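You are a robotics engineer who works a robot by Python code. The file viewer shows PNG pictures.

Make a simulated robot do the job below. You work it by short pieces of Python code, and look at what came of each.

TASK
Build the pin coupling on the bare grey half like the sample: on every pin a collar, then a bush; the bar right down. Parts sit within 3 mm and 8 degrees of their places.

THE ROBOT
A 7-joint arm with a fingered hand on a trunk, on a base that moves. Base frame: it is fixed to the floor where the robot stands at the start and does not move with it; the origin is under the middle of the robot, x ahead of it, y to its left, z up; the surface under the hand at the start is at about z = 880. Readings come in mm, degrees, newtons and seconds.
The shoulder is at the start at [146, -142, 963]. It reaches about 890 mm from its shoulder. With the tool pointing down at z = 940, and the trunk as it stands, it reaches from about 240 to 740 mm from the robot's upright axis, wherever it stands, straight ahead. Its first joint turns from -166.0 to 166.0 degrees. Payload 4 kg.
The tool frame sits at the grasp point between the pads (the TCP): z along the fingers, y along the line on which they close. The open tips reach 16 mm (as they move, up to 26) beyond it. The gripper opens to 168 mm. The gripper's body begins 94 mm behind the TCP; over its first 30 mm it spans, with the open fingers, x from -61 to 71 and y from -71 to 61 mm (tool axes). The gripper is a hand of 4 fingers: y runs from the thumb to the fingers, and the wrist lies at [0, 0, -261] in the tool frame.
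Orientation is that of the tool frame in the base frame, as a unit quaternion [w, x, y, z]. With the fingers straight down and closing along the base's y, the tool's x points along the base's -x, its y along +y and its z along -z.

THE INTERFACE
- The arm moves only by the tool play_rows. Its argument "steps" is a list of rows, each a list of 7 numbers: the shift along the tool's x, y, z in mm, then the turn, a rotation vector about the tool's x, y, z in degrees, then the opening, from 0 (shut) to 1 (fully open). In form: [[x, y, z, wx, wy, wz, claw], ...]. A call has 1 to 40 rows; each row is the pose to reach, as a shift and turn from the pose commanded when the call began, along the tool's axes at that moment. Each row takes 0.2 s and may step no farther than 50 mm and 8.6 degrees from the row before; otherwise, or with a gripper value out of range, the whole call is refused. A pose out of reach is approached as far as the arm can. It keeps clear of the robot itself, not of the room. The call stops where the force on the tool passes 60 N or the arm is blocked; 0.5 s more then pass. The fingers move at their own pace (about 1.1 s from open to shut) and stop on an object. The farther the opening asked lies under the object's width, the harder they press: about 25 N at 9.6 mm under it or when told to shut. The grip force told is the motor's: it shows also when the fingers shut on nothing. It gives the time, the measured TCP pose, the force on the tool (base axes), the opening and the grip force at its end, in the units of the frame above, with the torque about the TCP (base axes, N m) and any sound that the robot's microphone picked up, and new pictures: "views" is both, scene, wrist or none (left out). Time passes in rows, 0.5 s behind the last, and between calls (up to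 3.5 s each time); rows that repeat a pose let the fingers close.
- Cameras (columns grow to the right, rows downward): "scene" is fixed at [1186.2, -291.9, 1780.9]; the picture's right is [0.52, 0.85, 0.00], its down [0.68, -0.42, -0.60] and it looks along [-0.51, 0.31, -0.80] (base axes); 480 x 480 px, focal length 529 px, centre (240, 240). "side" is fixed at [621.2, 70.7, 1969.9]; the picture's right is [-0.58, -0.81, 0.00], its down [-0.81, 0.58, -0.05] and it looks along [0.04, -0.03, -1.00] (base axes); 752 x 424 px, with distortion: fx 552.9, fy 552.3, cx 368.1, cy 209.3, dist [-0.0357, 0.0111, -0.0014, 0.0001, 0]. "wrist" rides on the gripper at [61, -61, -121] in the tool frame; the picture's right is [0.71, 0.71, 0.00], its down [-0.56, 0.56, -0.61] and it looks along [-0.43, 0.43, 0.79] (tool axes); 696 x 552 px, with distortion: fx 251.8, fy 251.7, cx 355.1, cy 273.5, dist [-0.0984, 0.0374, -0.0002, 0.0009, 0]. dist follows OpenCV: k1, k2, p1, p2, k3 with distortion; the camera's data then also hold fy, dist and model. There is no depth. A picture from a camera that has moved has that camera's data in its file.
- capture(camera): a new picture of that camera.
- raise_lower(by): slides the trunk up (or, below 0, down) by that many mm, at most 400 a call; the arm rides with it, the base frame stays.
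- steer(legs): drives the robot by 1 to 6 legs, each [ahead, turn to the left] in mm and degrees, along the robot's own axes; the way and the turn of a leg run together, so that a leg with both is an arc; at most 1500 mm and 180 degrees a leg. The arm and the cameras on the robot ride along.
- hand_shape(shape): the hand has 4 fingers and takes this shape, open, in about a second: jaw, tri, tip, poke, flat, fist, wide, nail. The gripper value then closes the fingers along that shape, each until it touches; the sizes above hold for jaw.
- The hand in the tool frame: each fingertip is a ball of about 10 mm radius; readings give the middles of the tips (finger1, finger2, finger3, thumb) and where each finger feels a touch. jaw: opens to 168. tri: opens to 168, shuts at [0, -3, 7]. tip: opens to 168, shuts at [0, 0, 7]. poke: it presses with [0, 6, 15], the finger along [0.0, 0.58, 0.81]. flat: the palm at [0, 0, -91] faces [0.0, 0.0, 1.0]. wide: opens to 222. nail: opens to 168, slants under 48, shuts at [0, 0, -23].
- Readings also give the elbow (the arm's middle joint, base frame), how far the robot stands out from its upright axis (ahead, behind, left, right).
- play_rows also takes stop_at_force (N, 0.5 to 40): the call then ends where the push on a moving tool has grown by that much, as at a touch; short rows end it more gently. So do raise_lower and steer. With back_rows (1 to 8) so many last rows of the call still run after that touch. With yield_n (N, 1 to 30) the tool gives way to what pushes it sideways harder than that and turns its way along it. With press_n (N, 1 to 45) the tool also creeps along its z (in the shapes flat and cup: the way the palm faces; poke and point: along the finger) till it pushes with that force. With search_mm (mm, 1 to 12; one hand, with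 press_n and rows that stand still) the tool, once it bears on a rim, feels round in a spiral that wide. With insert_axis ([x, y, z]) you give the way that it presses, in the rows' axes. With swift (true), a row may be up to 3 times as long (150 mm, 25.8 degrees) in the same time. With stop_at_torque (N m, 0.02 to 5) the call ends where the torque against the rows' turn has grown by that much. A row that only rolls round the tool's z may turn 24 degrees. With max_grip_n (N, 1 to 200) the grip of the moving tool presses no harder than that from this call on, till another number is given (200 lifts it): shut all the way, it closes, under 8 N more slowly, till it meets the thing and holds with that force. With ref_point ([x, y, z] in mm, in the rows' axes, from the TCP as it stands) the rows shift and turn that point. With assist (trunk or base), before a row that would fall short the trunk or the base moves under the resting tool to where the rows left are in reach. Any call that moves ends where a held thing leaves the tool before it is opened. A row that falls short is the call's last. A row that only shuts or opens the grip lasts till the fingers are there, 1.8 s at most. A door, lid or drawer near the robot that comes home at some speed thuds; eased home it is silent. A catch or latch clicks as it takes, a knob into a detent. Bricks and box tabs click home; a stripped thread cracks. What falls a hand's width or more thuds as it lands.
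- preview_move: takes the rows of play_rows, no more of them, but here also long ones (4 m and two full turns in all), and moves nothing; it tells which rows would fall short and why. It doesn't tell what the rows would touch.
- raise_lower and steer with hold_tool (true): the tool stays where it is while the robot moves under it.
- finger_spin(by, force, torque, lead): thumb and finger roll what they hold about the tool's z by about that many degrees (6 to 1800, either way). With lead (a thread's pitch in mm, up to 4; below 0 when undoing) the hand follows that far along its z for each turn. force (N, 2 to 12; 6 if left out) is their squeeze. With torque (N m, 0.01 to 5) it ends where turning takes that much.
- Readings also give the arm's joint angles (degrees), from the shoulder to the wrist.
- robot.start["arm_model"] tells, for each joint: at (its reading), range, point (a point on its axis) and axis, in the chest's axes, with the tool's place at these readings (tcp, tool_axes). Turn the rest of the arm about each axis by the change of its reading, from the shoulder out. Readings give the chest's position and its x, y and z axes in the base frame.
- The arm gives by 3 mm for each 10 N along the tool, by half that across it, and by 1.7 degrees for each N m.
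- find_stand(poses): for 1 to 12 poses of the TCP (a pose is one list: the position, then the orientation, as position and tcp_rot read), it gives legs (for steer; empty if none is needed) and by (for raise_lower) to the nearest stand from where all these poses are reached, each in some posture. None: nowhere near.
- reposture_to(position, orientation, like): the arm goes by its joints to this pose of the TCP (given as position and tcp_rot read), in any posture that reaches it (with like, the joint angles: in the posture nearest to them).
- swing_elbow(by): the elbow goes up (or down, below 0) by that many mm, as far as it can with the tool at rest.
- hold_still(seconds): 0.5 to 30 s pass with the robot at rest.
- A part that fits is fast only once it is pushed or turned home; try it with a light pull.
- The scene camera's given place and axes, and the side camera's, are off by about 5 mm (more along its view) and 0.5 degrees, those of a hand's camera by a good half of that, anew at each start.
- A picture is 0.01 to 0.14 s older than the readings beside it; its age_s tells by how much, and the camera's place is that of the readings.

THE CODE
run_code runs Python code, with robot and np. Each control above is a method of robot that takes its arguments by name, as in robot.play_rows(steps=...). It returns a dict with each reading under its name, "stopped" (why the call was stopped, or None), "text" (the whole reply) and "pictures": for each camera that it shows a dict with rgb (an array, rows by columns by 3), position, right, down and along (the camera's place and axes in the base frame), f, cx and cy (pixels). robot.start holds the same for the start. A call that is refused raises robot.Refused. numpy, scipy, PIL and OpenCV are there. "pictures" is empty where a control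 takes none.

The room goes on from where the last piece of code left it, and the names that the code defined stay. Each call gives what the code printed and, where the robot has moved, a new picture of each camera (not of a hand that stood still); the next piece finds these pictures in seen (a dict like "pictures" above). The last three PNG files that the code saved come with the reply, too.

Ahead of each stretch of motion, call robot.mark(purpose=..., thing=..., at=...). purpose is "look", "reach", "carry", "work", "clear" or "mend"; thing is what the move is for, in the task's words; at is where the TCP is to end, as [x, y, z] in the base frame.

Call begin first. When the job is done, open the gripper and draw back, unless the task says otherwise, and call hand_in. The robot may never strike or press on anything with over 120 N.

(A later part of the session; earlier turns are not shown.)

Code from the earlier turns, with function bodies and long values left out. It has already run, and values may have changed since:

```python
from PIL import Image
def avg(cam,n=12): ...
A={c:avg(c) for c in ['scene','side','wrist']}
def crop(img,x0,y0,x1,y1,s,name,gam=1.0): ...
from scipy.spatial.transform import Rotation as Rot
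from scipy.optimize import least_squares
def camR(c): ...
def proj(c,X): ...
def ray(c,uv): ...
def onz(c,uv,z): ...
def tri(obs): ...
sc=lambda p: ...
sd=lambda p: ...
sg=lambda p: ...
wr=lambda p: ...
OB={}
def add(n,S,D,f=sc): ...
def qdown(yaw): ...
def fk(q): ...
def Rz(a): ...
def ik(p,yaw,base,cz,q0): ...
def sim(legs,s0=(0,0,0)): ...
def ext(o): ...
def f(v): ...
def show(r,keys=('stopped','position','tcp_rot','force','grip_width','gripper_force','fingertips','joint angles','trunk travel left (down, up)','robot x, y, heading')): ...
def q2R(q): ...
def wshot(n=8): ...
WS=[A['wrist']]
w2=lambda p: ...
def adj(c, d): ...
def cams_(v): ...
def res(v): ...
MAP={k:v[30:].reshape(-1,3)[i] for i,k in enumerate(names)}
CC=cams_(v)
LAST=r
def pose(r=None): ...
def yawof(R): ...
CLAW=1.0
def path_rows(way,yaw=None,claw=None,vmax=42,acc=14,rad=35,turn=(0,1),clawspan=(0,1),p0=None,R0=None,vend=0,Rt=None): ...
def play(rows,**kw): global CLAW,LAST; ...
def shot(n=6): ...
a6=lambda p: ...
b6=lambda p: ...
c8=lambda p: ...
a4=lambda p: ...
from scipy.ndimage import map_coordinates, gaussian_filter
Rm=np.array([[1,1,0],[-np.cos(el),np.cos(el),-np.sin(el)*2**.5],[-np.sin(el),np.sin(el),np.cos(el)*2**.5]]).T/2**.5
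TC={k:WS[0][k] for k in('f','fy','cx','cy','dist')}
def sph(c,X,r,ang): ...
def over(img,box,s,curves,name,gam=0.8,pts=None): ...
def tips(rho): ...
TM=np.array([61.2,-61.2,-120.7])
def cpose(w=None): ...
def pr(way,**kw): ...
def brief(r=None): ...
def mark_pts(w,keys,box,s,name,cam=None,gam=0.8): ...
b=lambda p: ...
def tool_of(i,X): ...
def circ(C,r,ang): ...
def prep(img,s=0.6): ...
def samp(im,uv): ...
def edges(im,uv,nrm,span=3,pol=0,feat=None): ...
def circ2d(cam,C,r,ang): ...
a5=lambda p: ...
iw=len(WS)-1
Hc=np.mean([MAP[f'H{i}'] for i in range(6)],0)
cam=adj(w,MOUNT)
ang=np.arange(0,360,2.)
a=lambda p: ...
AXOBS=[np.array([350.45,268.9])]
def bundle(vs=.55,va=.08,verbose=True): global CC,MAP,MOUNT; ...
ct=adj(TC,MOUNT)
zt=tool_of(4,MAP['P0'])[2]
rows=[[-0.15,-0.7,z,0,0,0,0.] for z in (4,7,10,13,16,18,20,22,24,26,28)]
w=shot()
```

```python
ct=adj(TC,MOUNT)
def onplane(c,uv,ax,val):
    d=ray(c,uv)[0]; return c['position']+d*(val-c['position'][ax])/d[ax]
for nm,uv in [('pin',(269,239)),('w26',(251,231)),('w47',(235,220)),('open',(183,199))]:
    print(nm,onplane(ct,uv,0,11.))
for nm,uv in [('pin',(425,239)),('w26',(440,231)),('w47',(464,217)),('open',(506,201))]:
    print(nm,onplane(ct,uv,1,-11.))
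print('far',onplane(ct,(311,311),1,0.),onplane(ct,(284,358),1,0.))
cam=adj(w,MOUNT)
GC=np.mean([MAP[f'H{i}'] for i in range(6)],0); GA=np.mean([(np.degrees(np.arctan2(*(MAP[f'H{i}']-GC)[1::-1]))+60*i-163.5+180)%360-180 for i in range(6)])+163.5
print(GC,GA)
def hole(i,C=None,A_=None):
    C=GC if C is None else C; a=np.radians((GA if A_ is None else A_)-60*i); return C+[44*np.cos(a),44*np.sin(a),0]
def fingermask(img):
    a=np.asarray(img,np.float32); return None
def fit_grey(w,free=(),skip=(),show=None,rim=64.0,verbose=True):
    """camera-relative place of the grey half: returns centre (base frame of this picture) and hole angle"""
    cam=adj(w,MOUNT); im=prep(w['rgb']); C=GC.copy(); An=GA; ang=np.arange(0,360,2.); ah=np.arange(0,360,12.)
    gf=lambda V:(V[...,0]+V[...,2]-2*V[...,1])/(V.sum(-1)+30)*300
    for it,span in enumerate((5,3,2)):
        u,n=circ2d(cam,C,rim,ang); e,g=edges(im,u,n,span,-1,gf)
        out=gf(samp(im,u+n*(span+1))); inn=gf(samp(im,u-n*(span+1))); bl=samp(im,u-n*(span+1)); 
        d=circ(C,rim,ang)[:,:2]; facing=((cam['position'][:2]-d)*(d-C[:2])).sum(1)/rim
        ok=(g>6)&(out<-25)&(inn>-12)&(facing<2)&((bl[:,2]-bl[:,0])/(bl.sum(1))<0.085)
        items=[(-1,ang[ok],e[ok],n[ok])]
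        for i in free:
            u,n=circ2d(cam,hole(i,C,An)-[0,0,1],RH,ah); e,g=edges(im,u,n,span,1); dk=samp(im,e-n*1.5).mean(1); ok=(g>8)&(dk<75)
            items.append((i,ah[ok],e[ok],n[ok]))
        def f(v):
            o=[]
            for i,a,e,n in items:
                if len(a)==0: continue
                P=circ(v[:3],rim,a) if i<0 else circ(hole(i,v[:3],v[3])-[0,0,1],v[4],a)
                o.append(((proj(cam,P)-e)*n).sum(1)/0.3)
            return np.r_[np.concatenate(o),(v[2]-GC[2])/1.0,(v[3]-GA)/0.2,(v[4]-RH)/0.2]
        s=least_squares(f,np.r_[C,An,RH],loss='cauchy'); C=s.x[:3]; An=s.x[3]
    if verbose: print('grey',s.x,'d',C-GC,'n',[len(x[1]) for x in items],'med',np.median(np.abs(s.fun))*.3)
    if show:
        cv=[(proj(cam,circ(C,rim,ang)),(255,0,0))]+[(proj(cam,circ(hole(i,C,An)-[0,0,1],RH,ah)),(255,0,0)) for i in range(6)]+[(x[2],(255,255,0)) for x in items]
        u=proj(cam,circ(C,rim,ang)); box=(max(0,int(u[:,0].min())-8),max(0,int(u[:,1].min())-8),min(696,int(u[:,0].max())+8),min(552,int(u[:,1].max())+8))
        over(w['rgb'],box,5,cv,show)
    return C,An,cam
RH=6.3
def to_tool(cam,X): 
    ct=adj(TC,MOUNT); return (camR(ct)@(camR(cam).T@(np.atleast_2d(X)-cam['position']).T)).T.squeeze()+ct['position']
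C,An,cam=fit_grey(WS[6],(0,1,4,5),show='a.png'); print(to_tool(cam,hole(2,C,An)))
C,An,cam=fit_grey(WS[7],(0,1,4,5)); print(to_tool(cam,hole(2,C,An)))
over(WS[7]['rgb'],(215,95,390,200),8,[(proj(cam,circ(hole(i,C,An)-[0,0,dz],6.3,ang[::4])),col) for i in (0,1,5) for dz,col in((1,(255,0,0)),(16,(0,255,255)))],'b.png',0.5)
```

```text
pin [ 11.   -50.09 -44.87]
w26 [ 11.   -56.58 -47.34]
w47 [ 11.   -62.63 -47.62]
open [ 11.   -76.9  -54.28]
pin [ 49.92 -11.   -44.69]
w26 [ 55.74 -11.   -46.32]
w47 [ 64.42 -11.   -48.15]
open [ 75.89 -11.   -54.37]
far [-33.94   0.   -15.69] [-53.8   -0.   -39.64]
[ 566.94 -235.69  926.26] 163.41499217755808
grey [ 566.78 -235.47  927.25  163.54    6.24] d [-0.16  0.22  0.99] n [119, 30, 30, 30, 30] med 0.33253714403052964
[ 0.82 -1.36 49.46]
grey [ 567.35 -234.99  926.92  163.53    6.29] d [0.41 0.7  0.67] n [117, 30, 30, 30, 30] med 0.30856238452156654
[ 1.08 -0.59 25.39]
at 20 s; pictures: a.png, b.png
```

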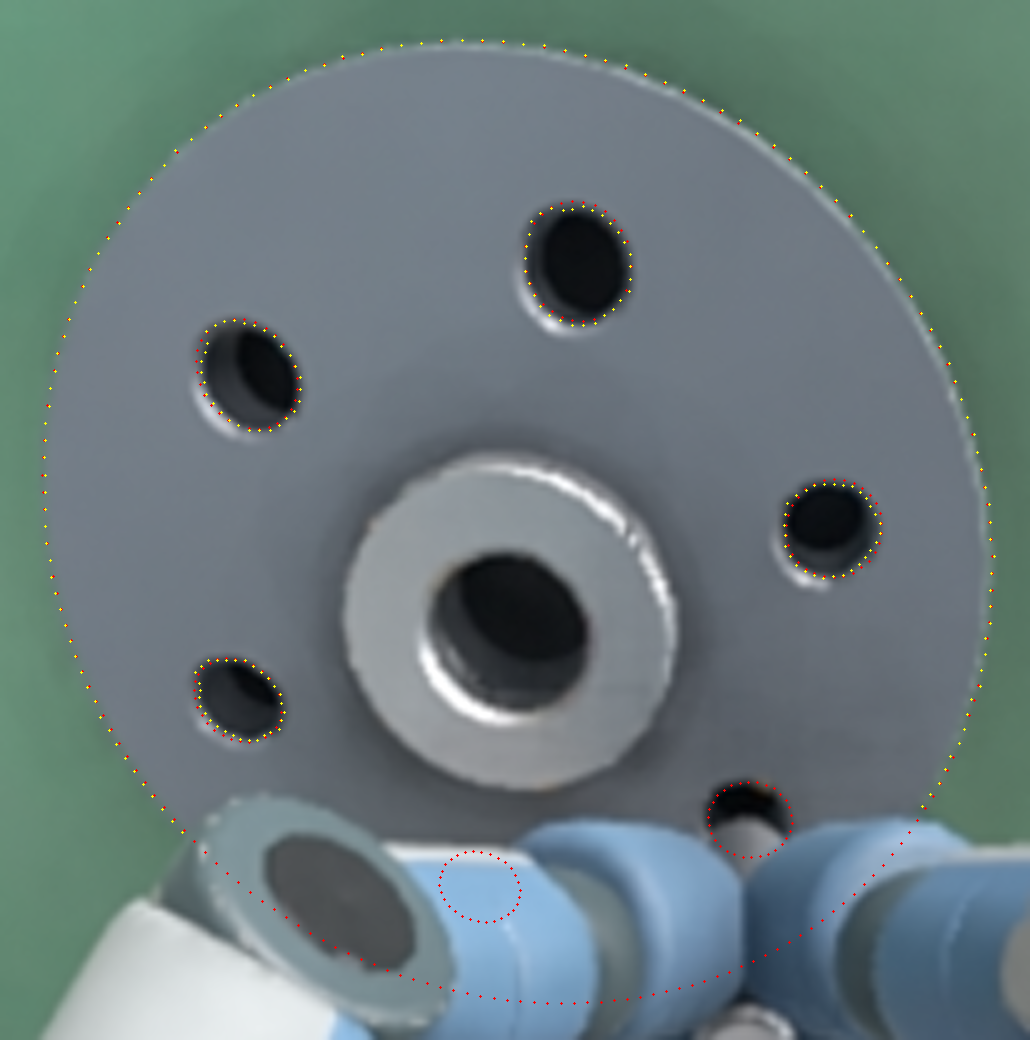

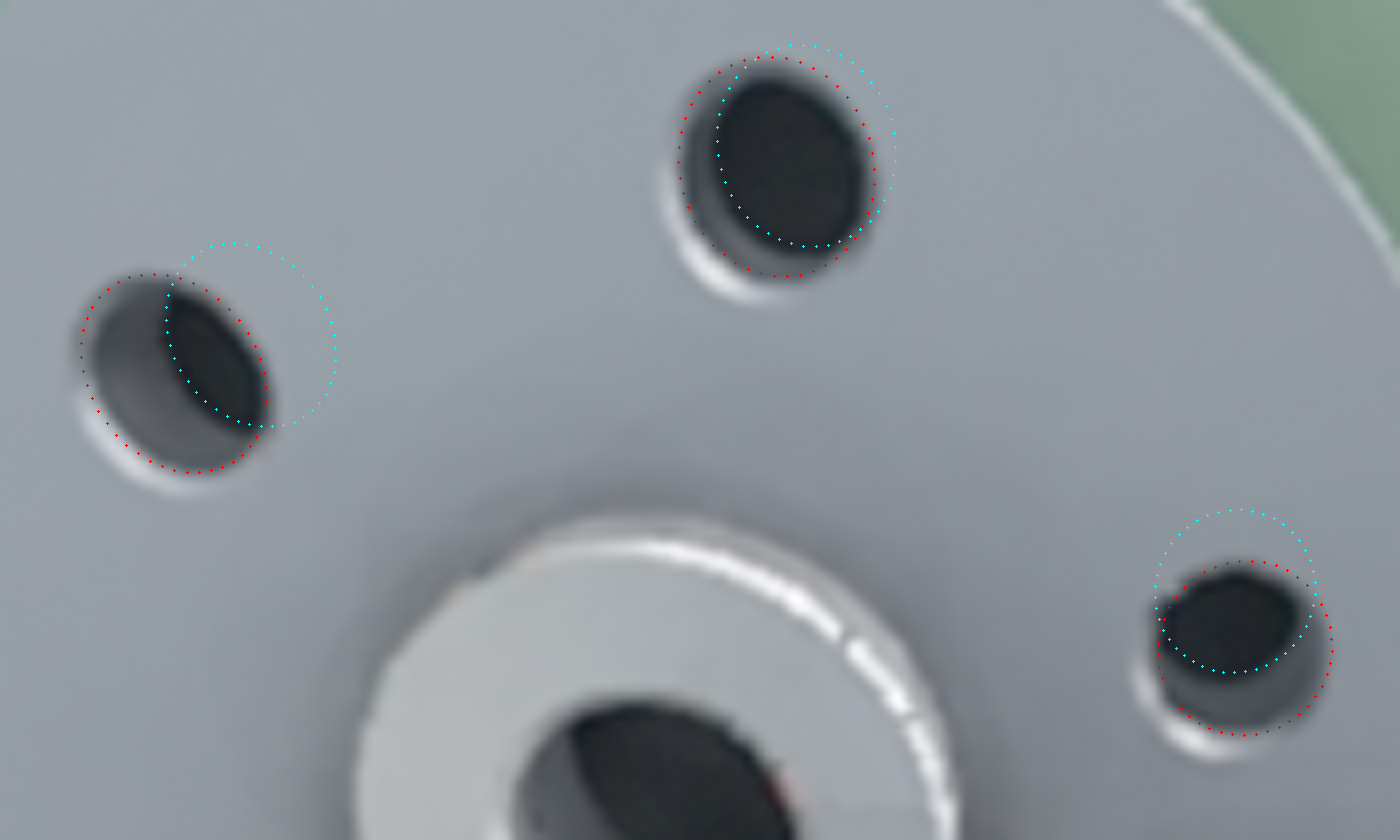

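```python
def fit_pin_top(w,P,show=None,zfix=True):
    cam=adj(w,MOUNT); im=prep(w['rgb'],0.5); P=np.array(P,float); ang=np.arange(0,360,10.)
    # coarse: bright, colourless disc
    u=proj(cam,P)[0]; V=im; mn=V.min(2); sc=mn-1.5*(V.max(2)-mn)
    best=None; disc=np.vstack([circ([0,0,0],r_,np.arange(0,360,30.)) for r_ in(1.5,3,4.2)]); ring=circ([0,0,0],8,np.arange(0,360,20.))
    for dx in np.arange(-5,5.1,.5):
        for dy in np.arange(-5,5.1,.5):
            Q=P+[dx,dy,0]; s=samp(sc[...,None],proj(cam,Q+disc)).mean()-samp(sc[...,None],proj(cam,Q+ring)).mean()
            if best is None or s>best[0]: best=(s,Q)
    Q=best[1]
    for it in range(3):
        u,n=circ2d(cam,Q-[0,0,.7],5.8,ang); e,g=edges(im,u,n,2,-1,lambda V:V.min(-1)-0.5*(V.max(-1)-V.min(-1))); ok=g>4
        s=least_squares(lambda v:np.r_[((proj(cam,circ([v[0],v[1],P[2]-.7],v[2],ang[ok]))-e[ok])*n[ok]).sum(1)/.3,(v[2]-5.8)/.1],[Q[0],Q[1],5.8],loss='cauchy'); Q=np.r_[s.x[:2],P[2]]
    if show:
        u=proj(cam,Q)[0].astype(int); over(w['rgb'],(u[0]-45,u[1]-45,u[0]+45,u[1]+40),7,[(proj(cam,circ(Q-[0,0,.7],5.8,ang)),(255,0,0)),(e[ok],(255,255,0))],show)
    return Q,cam
for i in (3,4,5):
    Q,cam=fit_pin_top(WS[i],MAP['P0'],'a.png' if i==4 else None); print(i,Q,to_tool(cam,Q))
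def leave(tg,yaw,claw,zup,thing,prev,claw2=None,rad=[25,30],**kw):
    """open, rise, and go on to the next part in one flowing path"""
    global CLAW
    p0,R0=cpose(); robot.mark(purpose='clear',thing=prev,at=[float(p0[0]),float(p0[1]),float(zup)])
    play([[0,0,0,0,0,0,claw]]); brief()
    p0,R0=cpose(); way=[[p0[0],p0[1],zup],[tg[0],tg[1],zup],tg]
    L=sum(np.linalg.norm(np.subtract(b,a)) for a,b in zip([p0]+way[:-1],way)); f0=min(0.4,(zup-p0[2])/L); f1=1-min(0.4,(zup-tg[2])/L)
    rows=path_rows(way,yaw=yaw,claw=claw if claw2 is None else claw2,p0=p0,R0=R0,rad=rad,turn=(f0,f1),clawspan=(f0,(f0+f1)/2),acc=11,**kw)
    robot.mark(purpose='reach',thing=thing,at=[float(x) for x in tg]); play(rows); brief()
P=MAP['P1']; leave([P[0],P[1],953],-46.5,0.2,1000,'pin','pin')
w=shot(); Q,cam=fit_pin_top(w,P,'b.png'); print(Q-P,to_tool(cam,Q))
```

```text
3 [675.48 -95.96 941.65] [ 0.99 -0.9  44.39]
4 [674.84 -95.8  941.65] [ 0.24 -0.66 -4.72]
5 [675.68 -95.56 941.65] [-0.15  0.13 -4.72]
t 21.3 stop None p [ 599.85 -204.6   951.46] read [599.9, -206.1, 953.5] yaw -46.4 tilt [0.11 0.02] F [0.0, 0.3, -0.8] M [0.02, 0.04, 0.01] w 33.5 gf 0.1
   tips [[25.4, 0.5, 6.4], [0.3, 25.8, 6.5], [-26.0, 0.4, 6.0], [-0.4, -25.5, 6.5]] q [60.3, -30.8, 15.7, 107.3, -0.3, 56.9, -94.8] trunk 9.0 {'mean force': [-0.25, 0.12, 0.42]}
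t 24.4 stop None p [730.57  33.89 953.19] read [731.4, 32.8, 955.0] yaw -46.4 tilt [-0.07 -0.01] F [0.7, 0.1, -0.7] M [0.01, -0.05, 0.0] w 33.5 gf 0.1
   tips [[25.4, 0.5, 6.4], [0.3, 25.8, 6.5], [-26.0, 0.4, 6.0], [-0.4, -25.5, 6.5]] q [34.5, -42.4, 2.3, 124.3, -0.1, 53.4, -57.7] trunk 9.0 {}
[-0.08  1.46  0.  ] [ 2.51  0.85 11.48]
at 24 s; pictures: scene, wrist, side, a.png, b.png
```

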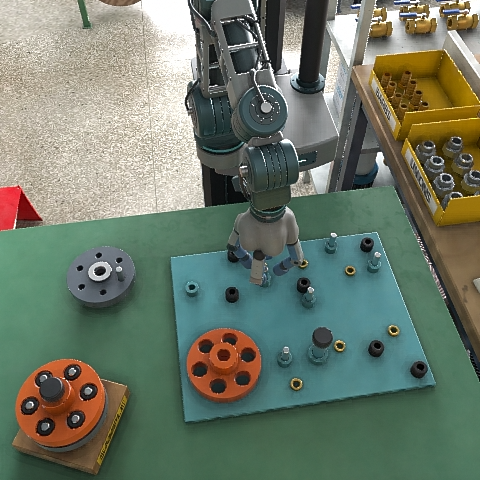

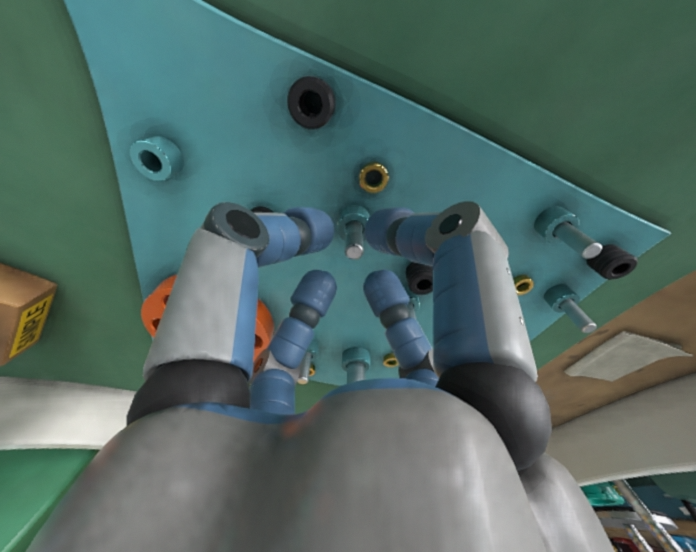

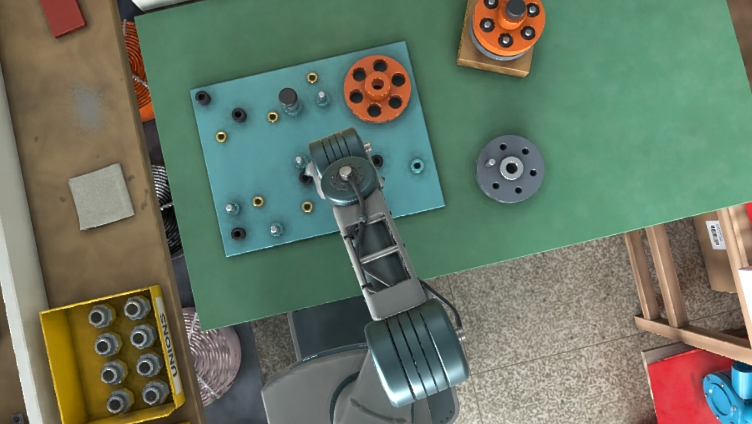

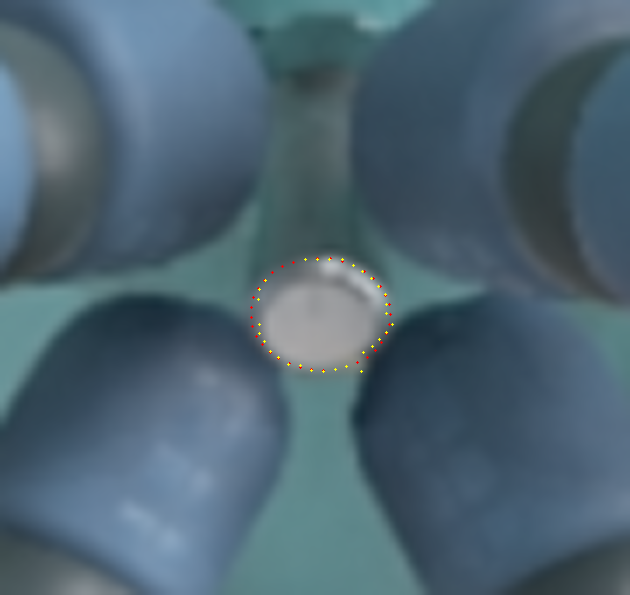

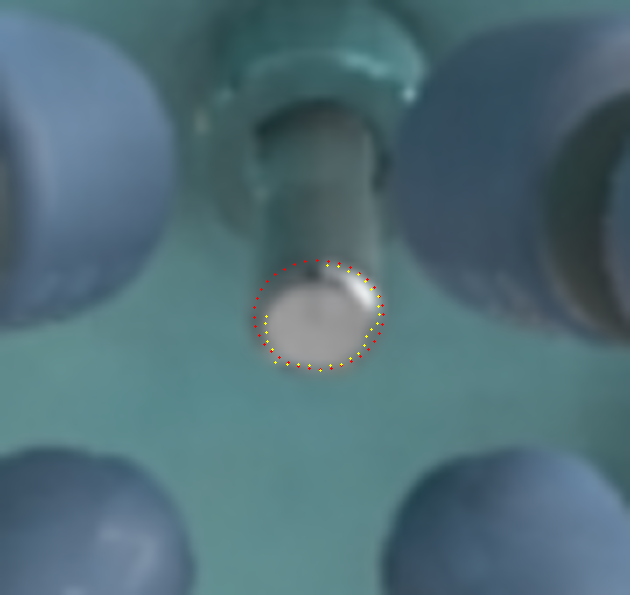

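```python
# rectify the label from the wrist and scene pictures
Sc2=CC['scene']
print(onz(Sc2,[(885/7,330+460/7),(690/7,330+930/7),(888/7,330+392/7),(665/7,330+978/7),(84/7,330+797/7)],910))
def rect(cam,img,p0,p1,z0,z1,s=8):
    L=np.linalg.norm(p1-p0); t=np.arange(0,L,1/s); z=np.arange(z1,z0,-1/s)
    P=np.zeros((len(z),len(t),3)); P[...,:2]=p0+t[None,:,None]*(p1-p0)/L; P[...,2]=z[:,None]
    uv=proj(cam,P.reshape(-1,3)).reshape(len(z),len(t),2)
    return np.stack([map_coordinates(img[...,k],[uv[...,1]-.5,uv[...,0]-.5],order=3,mode='nearest') for k in range(3)],-1)
X1,r_=tri([(Sc2,np.array([888/7,330+392/7])),(CC['side'],np.array([180+1110/4,236/4]))]); print(X1,r_)
X2=onz(Sc2,[(665/7,330+978/7)],X1[2])[0]
a1=rect(Sc2,A['scene']['rgb'],X2[:2],X1[:2],880,X1[2]+3); a2=rect(adj(w,MOUNT),w['rgb'],X2[:2],X1[:2],880,X1[2]+3)
Image.fromarray(np.clip(np.vstack([a1,a2]),0,255).astype(np.uint8)).save('a.png')
crop(w['rgb'],0,260,80,380,8,'b.png',0.7)
```

```text
[[ 807.86 -290.78  910.  ]
 [ 884.49 -371.41  910.  ]
 [ 792.62 -283.32  910.  ]
 [ 891.11 -379.95  910.  ]
 [ 786.45 -478.74  910.  ]]
[ 797.38 -282.06  918.54] [array([0.96, 0.04]), array([ 0.82, -0.14])]
at 24 s; pictures: a.png, b.png
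```

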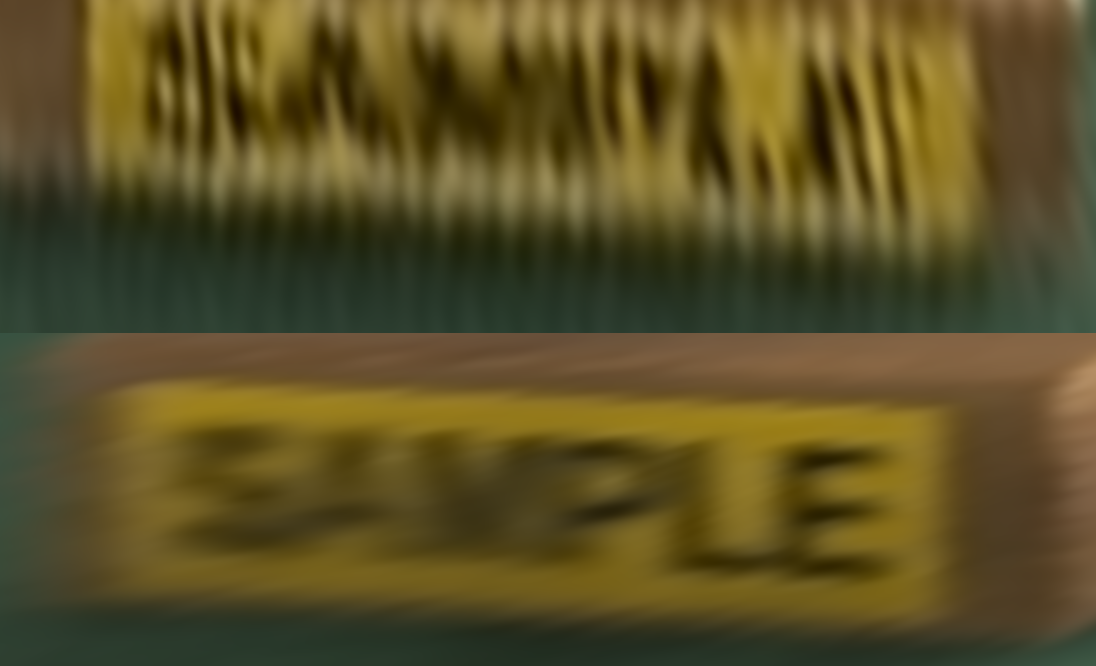

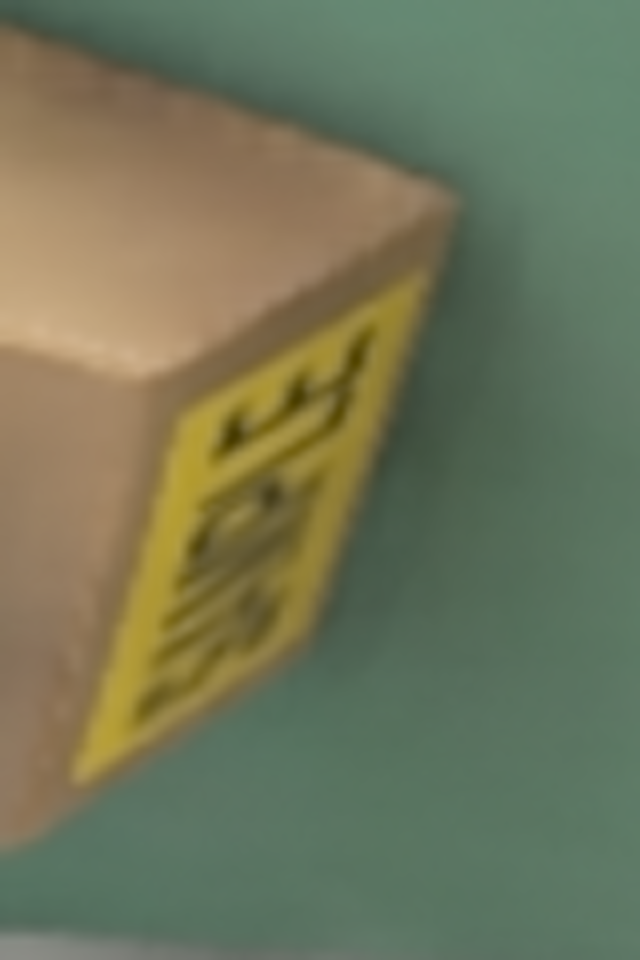

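```python
def cpose(w=None):
    w=w or robot.capture(camera='wrist')['pictures']['wrist']
    R=camR(w)@Rm.T; p=w['position']-R@TM; p2,R2=pose(LAST)
    if np.linalg.norm(p-p2)>5: print('pose mismatch',p,p2); return p,R
    return (p+p2)/2, Rot.from_matrix([R,R2]).mean([0.6,0.4]).as_matrix()
def shot(n=6):
    w=wshot(n); p,R=cpose(w); w['raw']={k:w[k] for k in('position','right','down','along')}
    w['position']=p+R@TM; w['right'],w['down'],w['along']=(R@Rm).T; w['last']={k:v for k,v in LAST.items() if k!='pictures'}; WS.append(w); return w
def grab(t,thing,force,close=0.0,n=None):
    """t: tool-frame shift to the grasp; then close"""
    p0,R0=cpose(); tg=p0+R0@np.array(t,float); L=np.linalg.norm(t)
    fr={2:[.6,1],3:[.35,.8,1],4:[.2,.6,.9,1]}[n or (2 if L<12 else 3 if L<30 else 4)]
    rows=[[float(t[0]*min(1,f*1.6)),float(t[1]*min(1,f*1.6)),float(t[2]*f),0,0,0,CLAW] for f in fr]
    rows.append(rows[-1][:6]+[close])
    robot.mark(purpose='reach',thing=thing,at=[float(x) for x in tg]); play(rows,max_grip_n=force); brief()
def carry(tg,yaw,zup,thing,rad=[30,20],acc=9,vmax=38):
    p0,R0=cpose(); way=[[p0[0],p0[1],zup],[tg[0],tg[1],zup],tg]
    L=sum(np.linalg.norm(np.subtract(b,a)) for a,b in zip([p0]+way[:-1],way)); f0=min(0.4,(zup-p0[2]-10)/L); f1=1-min(0.4,(zup-tg[2])/L)
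    rows=path_rows(way,yaw=yaw,p0=p0,R0=R0,rad=rad,turn=(f0,f1),acc=acc,vmax=vmax)
    robot.mark(purpose='carry',thing=thing,at=[float(x) for x in tg]); play(rows); brief()
def pin_view(w,i,free,name='a.png'):
    C,An,cam=fit_grey(w,free,show='b.png',rim=64.2); t=to_tool(cam,hole(i,C,An)); ct=adj(TC,MOUNT); print('hole in tool',t)
    over(w['rgb'],(325,200,375,285),12,[(proj(ct,circ([0,0,-5],5,ang[::4])),(255,0,0)),(proj(ct,circ([0.07,-0.8,42],6,ang[::4])),(255,255,0)),(proj(ct,circ(t+[0,0,1],6.3,ang[::4])),(0,255,255))],name)
    return t
w=shot(); Q,cam=fit_pin_top(w,P); t=to_tool(cam,Q); print(t)
grab(t+[0,0,4.8],'pin',12)
assert len(LAST.get('touch',[]))==4 and 6<LAST['grip_width']<12
h=hole(5); carry([h[0],h[1],977],-46.5,1022,'pin')
w=shot(); t=pin_view(w,5,(0,4))
```

```text
[ 2.09  1.24 12.38]
t 26.9 stop None p [728.93  36.   938.49] read [729.5, 36.6, 938.1] yaw -46.5 tilt [-0.04  0.02] F [-0.4, -0.2, -0.9] M [0.01, -0.01, -0.03] w 7.6 gf 5.3
   tips [[12.5, 0.6, 8.0], [-0.1, 16.0, 6.5], [-16.6, -0.1, 7.4], [0.7, -13.9, 7.7]] q [34.4, -42.6, 3.8, 126.2, -0.1, 50.0, -57.3] trunk 9.0 {'touch': [[4.0, 0.1, 7.3], [-2.4, 7.6, 5.9], [-7.8, 1.0, 7.1], [1.4, -4.9, 7.4]]}
t 30.9 stop None p [ 535.84 -264.78  975.44] read [536.1, -264.6, 975.5] yaw -46.6 tilt [-0.01  0.01] F [1.3, 1.2, -0.6] M [0.0, 0.01, 0.01] w 8.0 gf 8.6
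   tips [[10.2, -0.1, 6.6], [1.0, 14.5, 5.6], [-14.3, 0.5, 5.9], [-0.2, -10.2, 6.3]] q [65.3, -24.7, 18.2, 98.8, 0.0, 63.1, -106.2] trunk 9.0 {'touch': [[4.3, 2.2, 5.6], [-1.1, 8.2, 6.3], [-7.7, 0.3, 5.9], [-0.7, -4.0, 5.6]]}
grey [ 567.13 -236.31  926.92  163.38    6.13] d [ 0.2  -0.62  0.67] n [34, 30, 6] med 0.2572016110896287
hole in tool [-0.81 -1.7  48.51]
at 31 s; pictures: scene, wrist, side, b.png, a.png
```

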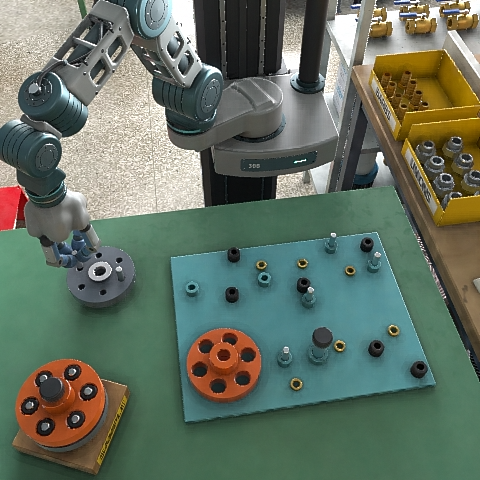

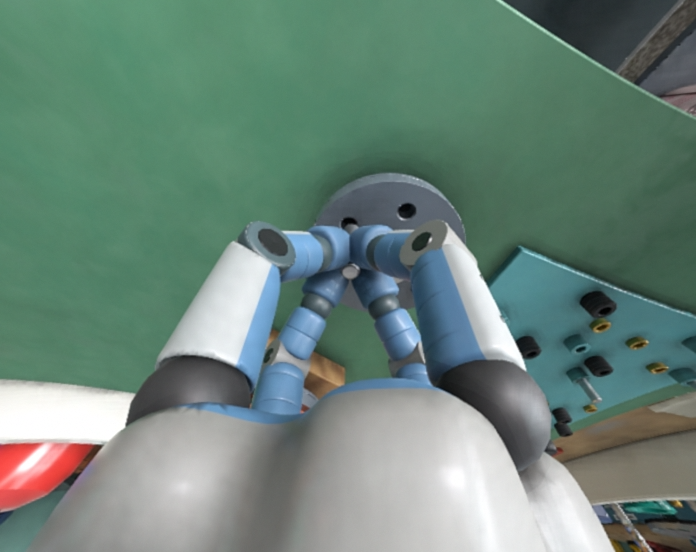

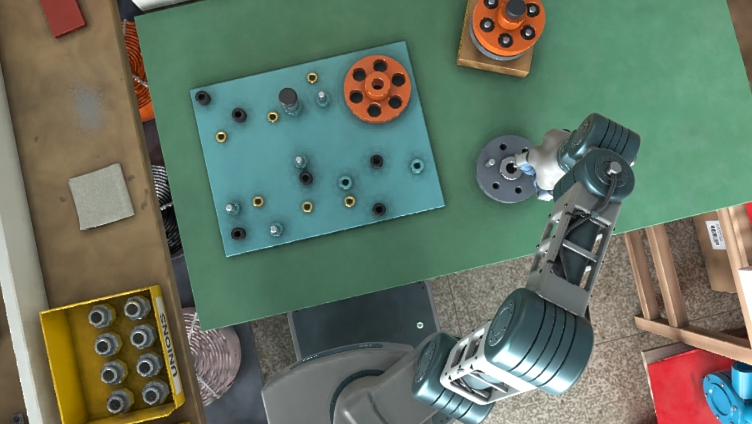

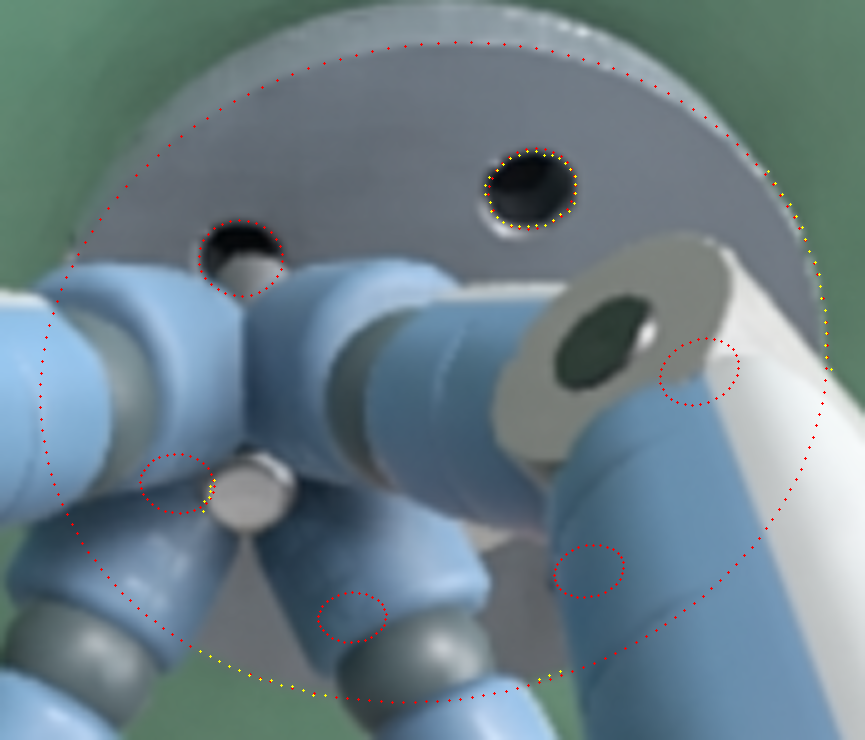

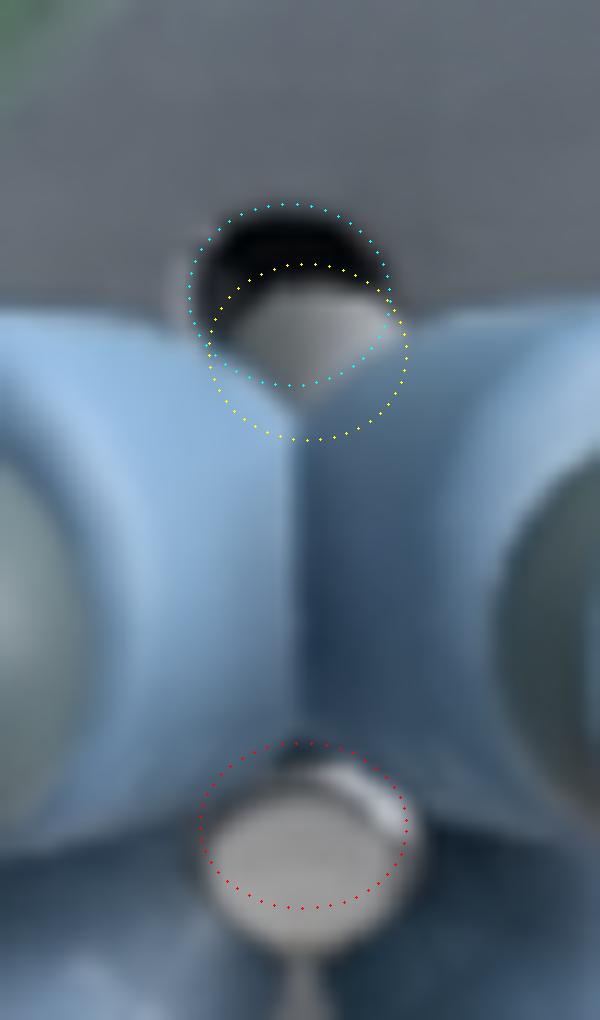

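```python
def insert(dx,dy,zs,thing,F=3,**kw):
    p0,R0=cpose(); rows=[[float(dx*(.8 if k==0 else 1)),float(dy*(.8 if k==0 else 1)),float(z),0,0,0,CLAW] for k,z in enumerate(zs)]
    robot.mark(purpose='carry',thing=thing,at=[float(x) for x in p0+R0@[dx,dy,zs[-1]-3]]); play(rows,stop_at_force=F,**kw); brief(); print('went',p0[2]-cpose()[0][2])
insert(0.2,-2.4,[1.5,4,7,10,14,18,20,22,24,26],'pin')
w=shot(); crop(w['rgb'],270,160,480,340,6,'a.png')
```

```text
t 33.3 stop stopped in row 10: the force on the tool changed by as much as was asked; the commanded pose now lies on the row's line, as far along as the tool got p [ 533.92 -267.39  954.41] read [535.0, -268.5, 954.6] yaw -46.5 tilt [0.02 0.06] F [0.5, 0.4, 0.6] M [0.03, -0.06, 0.0] w 8.0 gf 11.0
   tips [[10.2, -0.1, 6.6], [1.0, 14.5, 5.6], [-14.3, 0.5, 5.9], [-0.2, -10.2, 6.3]] q [65.5, -24.6, 20.3, 100.4, -0.1, 59.4, -106.5] trunk 9.0 {'touch': [[3.8, 3.1, 5.8], [0.1, 7.8, 6.2], [-6.3, 1.0, 6.4], [-0.1, -3.7, 5.8]], 'stopped in row 10': "the force on the tool changed by as much as was asked; the commanded pose now lies on the row's line, as far along as the tool got"}
went 21.030130770614733
at 33 s; pictures: scene, wrist, side, a.png
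```

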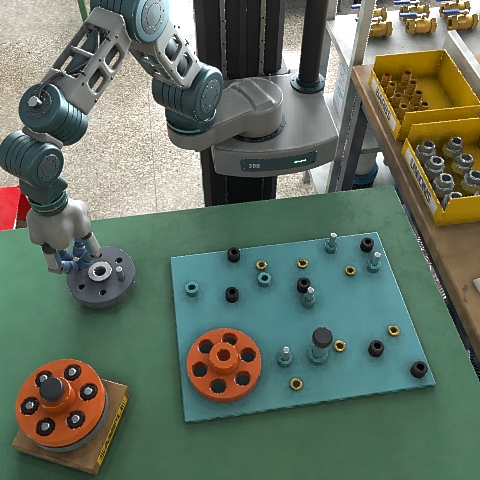

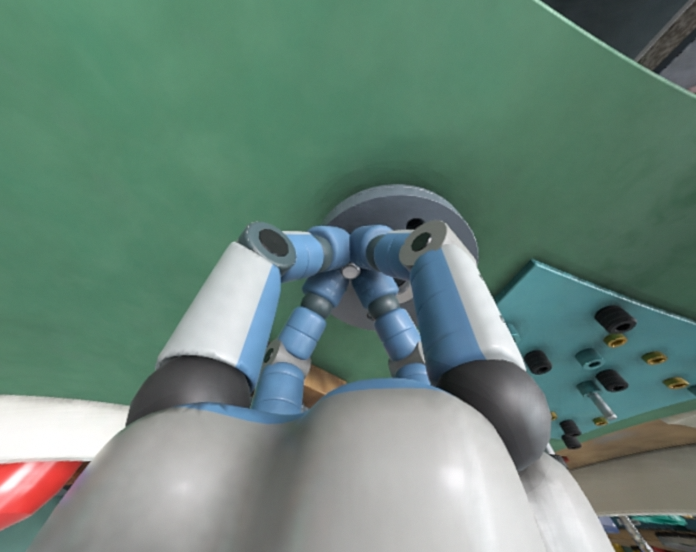

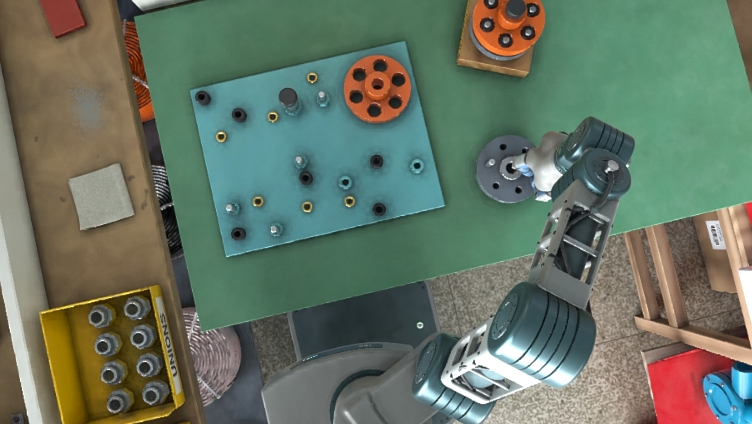

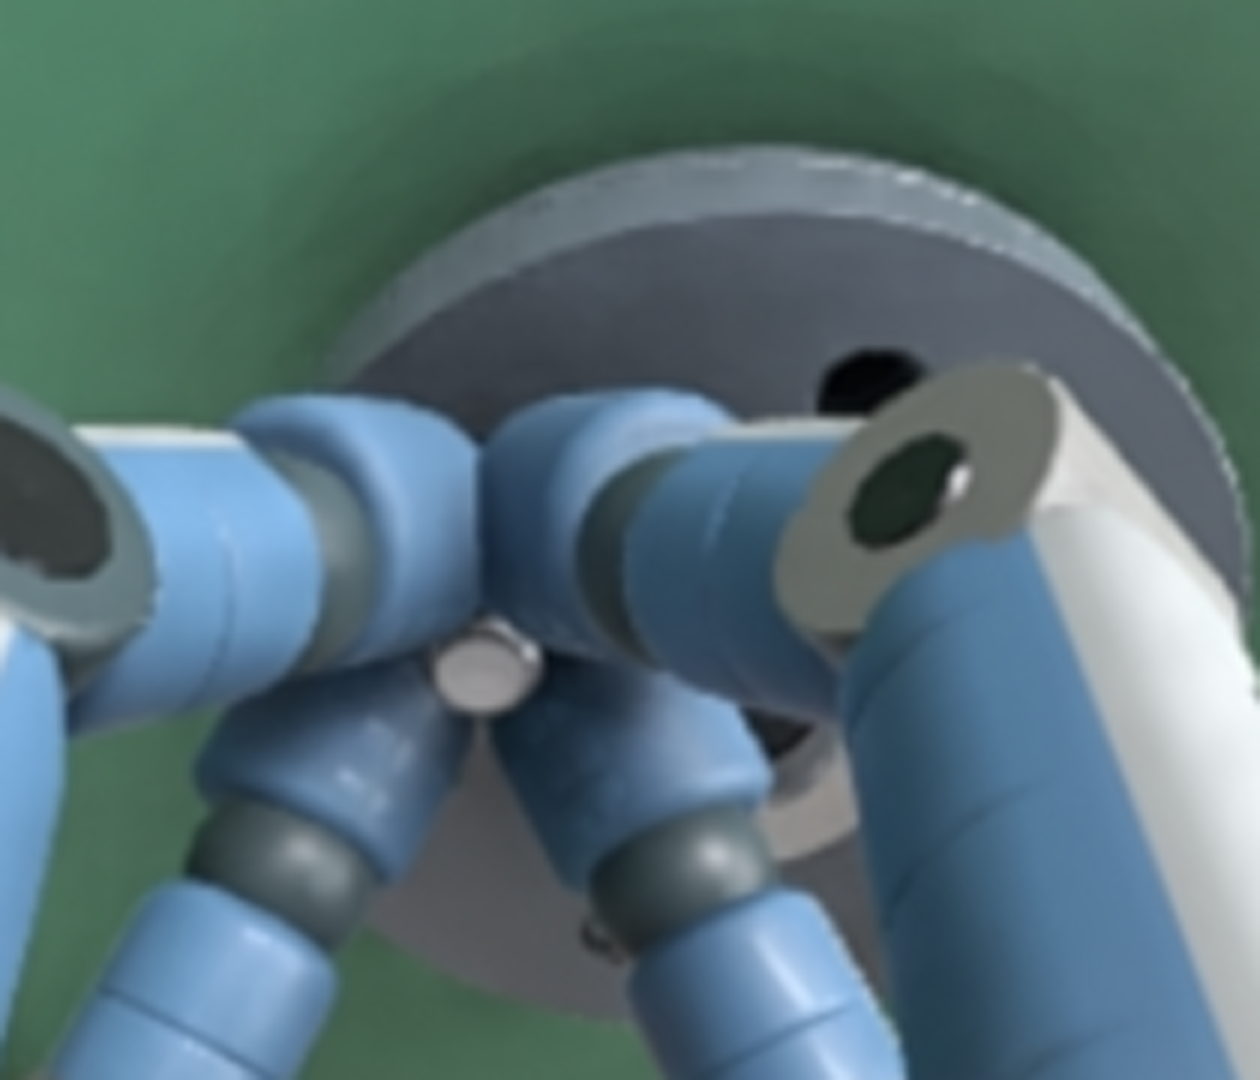

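```python
def fit_pin_end(w,zend,t0):
    """lower end of the held pin (tool frame) from its outline against the dark hole"""
    ct=adj(TC,MOUNT); im=prep(w['rgb'],0.5); Q=np.array([t0[0],t0[1],zend-1.]); a=np.arange(-45-48,-45+49,6.)
    for span in (3,2,1.5):
        u,n=circ2d(ct,Q,6,a); e,g=edges(im,u,n,span,-1); ok=(g>8)&(samp(im,e+n*1.2).mean(1)<60)
        if ok.sum()<5: print('pin end not seen'); return Q,e[ok]
        s=least_squares(lambda v:np.r_[((proj(ct,circ([v[0],v[1],zend-1],6,a[ok]))-e[ok])*n[ok]).sum(1)/.25,(v-t0[:2])/1.2],Q[:2],loss='cauchy'); Q=np.r_[s.x,zend-1]
    return Q,e[ok]
def touchc():
    T=np.array(LAST['touch']); F=np.array(LAST['fingertips']); return np.array([(F[0,0]+F[2,0])/2,(F[1,1]+F[3,1])/2]),T.mean(0)
def pin_view(w,i,free,zend):
    C,An,cam=fit_grey(w,free,show='b.png',rim=64.2); t=to_tool(cam,hole(i,C,An)); ct=adj(TC,MOUNT); fc,tc=touchc()
    Q,e=fit_pin_end(w,zend,np.r_[fc*0.7+[0,-.5],0]); print('hole in tool',t,'fingers',fc,'pin end',Q,'shift',t-Q)
    over(w['rgb'],(325,200,375,285),12,[(proj(ct,circ([fc[0],fc[1],zend-48],5,ang[::4])),(255,0,0)),(proj(ct,circ(Q,6,ang[::4])),(255,255,0)),(e,(255,0,255)),(proj(ct,circ(t+[0,0,1],6.3,ang[::4])),(0,255,255))],'a.png')
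    return t-Q
print(fit_pin_end(WS[6],43.2,np.array([0,0,0.]))[0], fit_pin_end(WS[10],44.5,np.array([-1.4,1,0.]))[0])
def fetch_pin(k,yawp,i,yaw,free,zup=1022,zleave=1000):
    global ZG
    P=MAP[k]; leave([P[0],P[1],953],yawp,0.17,zleave,'pin','pin')
    w=shot(); Q,cam=fit_pin_top(w,P); t=to_tool(cam,Q); print('pin in tool',t,Q-P); assert np.linalg.norm(t[:2])<4.5
    z0=cpose()[0][2]; grab(t+[0,0,4.8],'pin',12); ZG=(cpose()[0][2]+z0-t[2]-4.8)/2
    w=shot(2); crop(w['rgb'],290,190,410,310,6,'c.png')
    assert len(LAST.get('touch',[]))==4 and 6<LAST['grip_width']<12
    h=hole(i); carry([h[0],h[1],ZG+39],yaw,zup,'pin')
    w=shot(); return pin_view(w,i,free,ZG-893.7)
d=fetch_pin('P2',-76.5,1,-76.5,(0,))
```

```text
[-0.88 -0.58 42.2 ] [-1.08  1.32 43.5 ]
t 34.6 stop None p [ 533.9  -267.49  954.34] read [535.0, -268.6, 954.5] yaw -46.5 tilt [-0.01  0.01] F [-0.3, -0.5, 0.1] M [0.02, -0.01, -0.03] w 29.0 gf 0.0
   tips [[24.5, -0.2, 7.4], [0.5, 24.2, 5.9], [-23.5, 0.0, 6.8], [0.5, -24.1, 7.2]] q [65.5, -24.6, 20.3, 100.4, 0.0, 59.4, -106.5] trunk 9.0 {'mean force': [-0.08, 0.39, 0.02]}
t 38.4 stop None p [810.33  82.28 953.31] read [811.1, 82.5, 953.4] yaw -76.2 tilt [-0.06  0.27] F [0.2, -0.3, -0.7] M [0.01, -0.01, 0.0] w 29.0 gf 0.0
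   tips [[24.5, -0.2, 7.4], [0.5, 24.2, 5.9], [-23.5, 0.0, 6.8], [0.5, -24.1, 7.2]] q [20.9, -34.3, 11.2, 113.2, -0.5, 55.7, -22.0] trunk 9.0 {}
pin in tool [ 0.91  2.32 11.78] [1.08 1.82 0.  ]
t 40.7 stop None p [812.98  84.05 937.09] read [812.9, 84.2, 936.7] yaw -76.2 tilt [-0.07  0.29] F [-0.9, 0.7, 0.8] M [0.0, -0.01, -0.02] w 4.8 gf 11.4
   tips [[12.2, -0.6, 6.4], [1.3, 15.6, 7.1], [-13.4, 0.4, 6.2], [-0.9, -10.3, 7.1]] q [20.6, -34.3, 13.3, 114.1, -0.5, 52.7, -21.9] trunk 9.0 {'touch': [[4.7, 0.9, 6.9], [0.0, 8.4, 7.0], [-5.6, 0.7, 5.6], [-0.6, -3.6, 6.9]]}
Traceback (most recent call last):
  File "code29", line 27, in <module>
    d=fetch_pin('P2',-76.5,1,-76.5,(0,))
  File "code29", line 24, in fetch_pin
    assert len(LAST.get('touch',[]))==4 and 6<LAST['grip_width']<12
           ^^^^^^^^^^^^^^^^^^^^^^^^^^^^^^^^^^^^^^^^^^^^^^^^^^^^^^^^
AssertionError
at 41 s; pictures: scene, wrist, side, c.png
```

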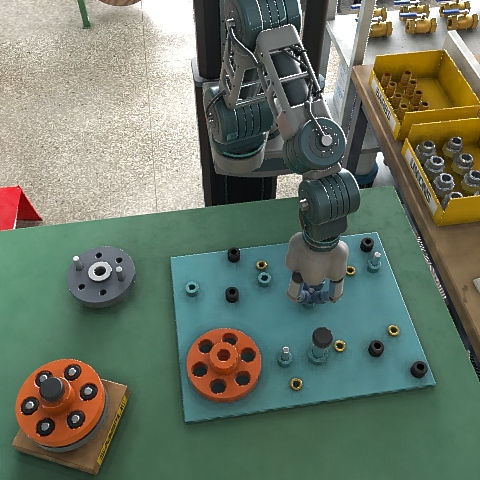

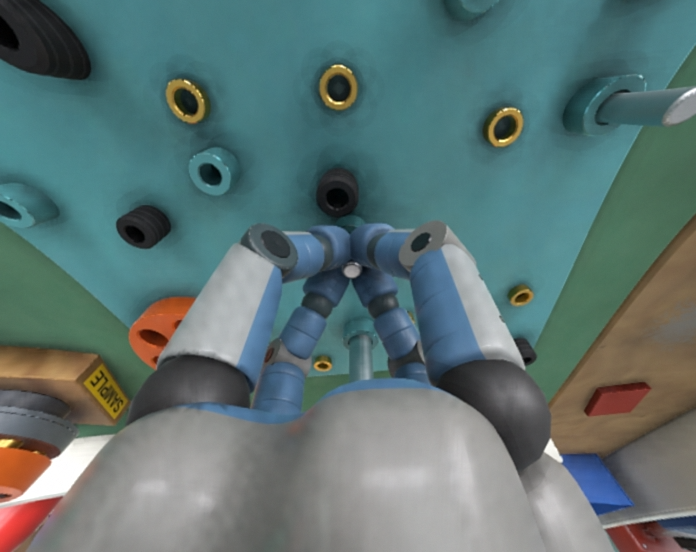

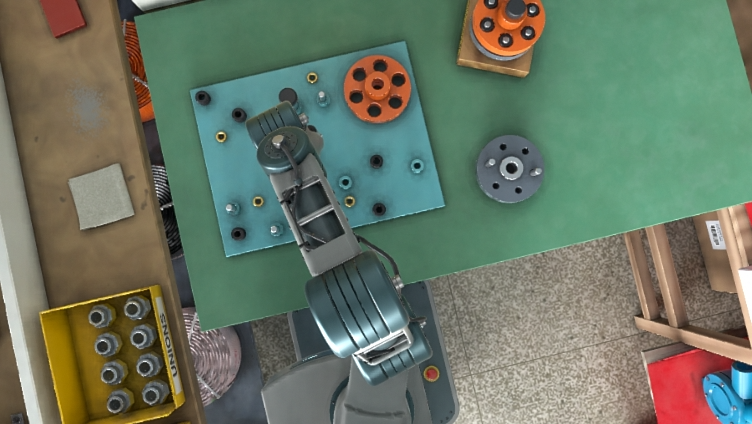

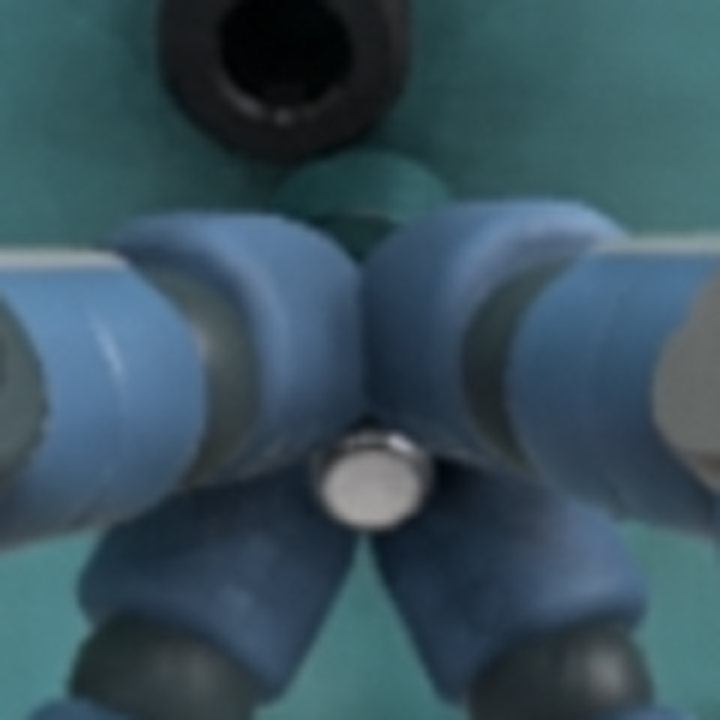

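```python
h=hole(1); carry([h[0],h[1],ZG+39],-76.5,1022,'pin')
w=shot(); d=pin_view(w,1,(0,),ZG-893.7)
```

```text
t 44.8 stop None p [ 555.5  -190.53  975.89] read [555.9, -190.6, 976.4] yaw -76.7 tilt [-0.04 -0.11] F [0.4, 0.8, 0.3] M [0.01, 0.01, 0.01] w 5.1 gf 12.1
   tips [[12.1, 0.0, 6.0], [1.3, 15.6, 7.1], [-13.4, 0.4, 6.2], [-0.9, -10.3, 7.1]] q [59.6, -25.4, 5.8, 115.2, 0.2, 58.9, -69.7] trunk 9.0 {'touch': [[4.7, 0.8, 5.6], [0.1, 7.9, 7.2], [-6.3, 1.9, 6.2], [-0.2, -4.1, 7.0]]}
grey [ 567.22 -235.24  927.34  163.34    6.17] d [0.28 0.45 1.09] n [37, 30] med 0.2281386618794934
hole in tool [-2.12  1.14 48.55] fingers [-0.65  2.65] pin end [-1.4   0.92 42.21] shift [-0.72  0.21  6.35]
at 45 s; pictures: scene, wrist, side, b.png, a.png
```

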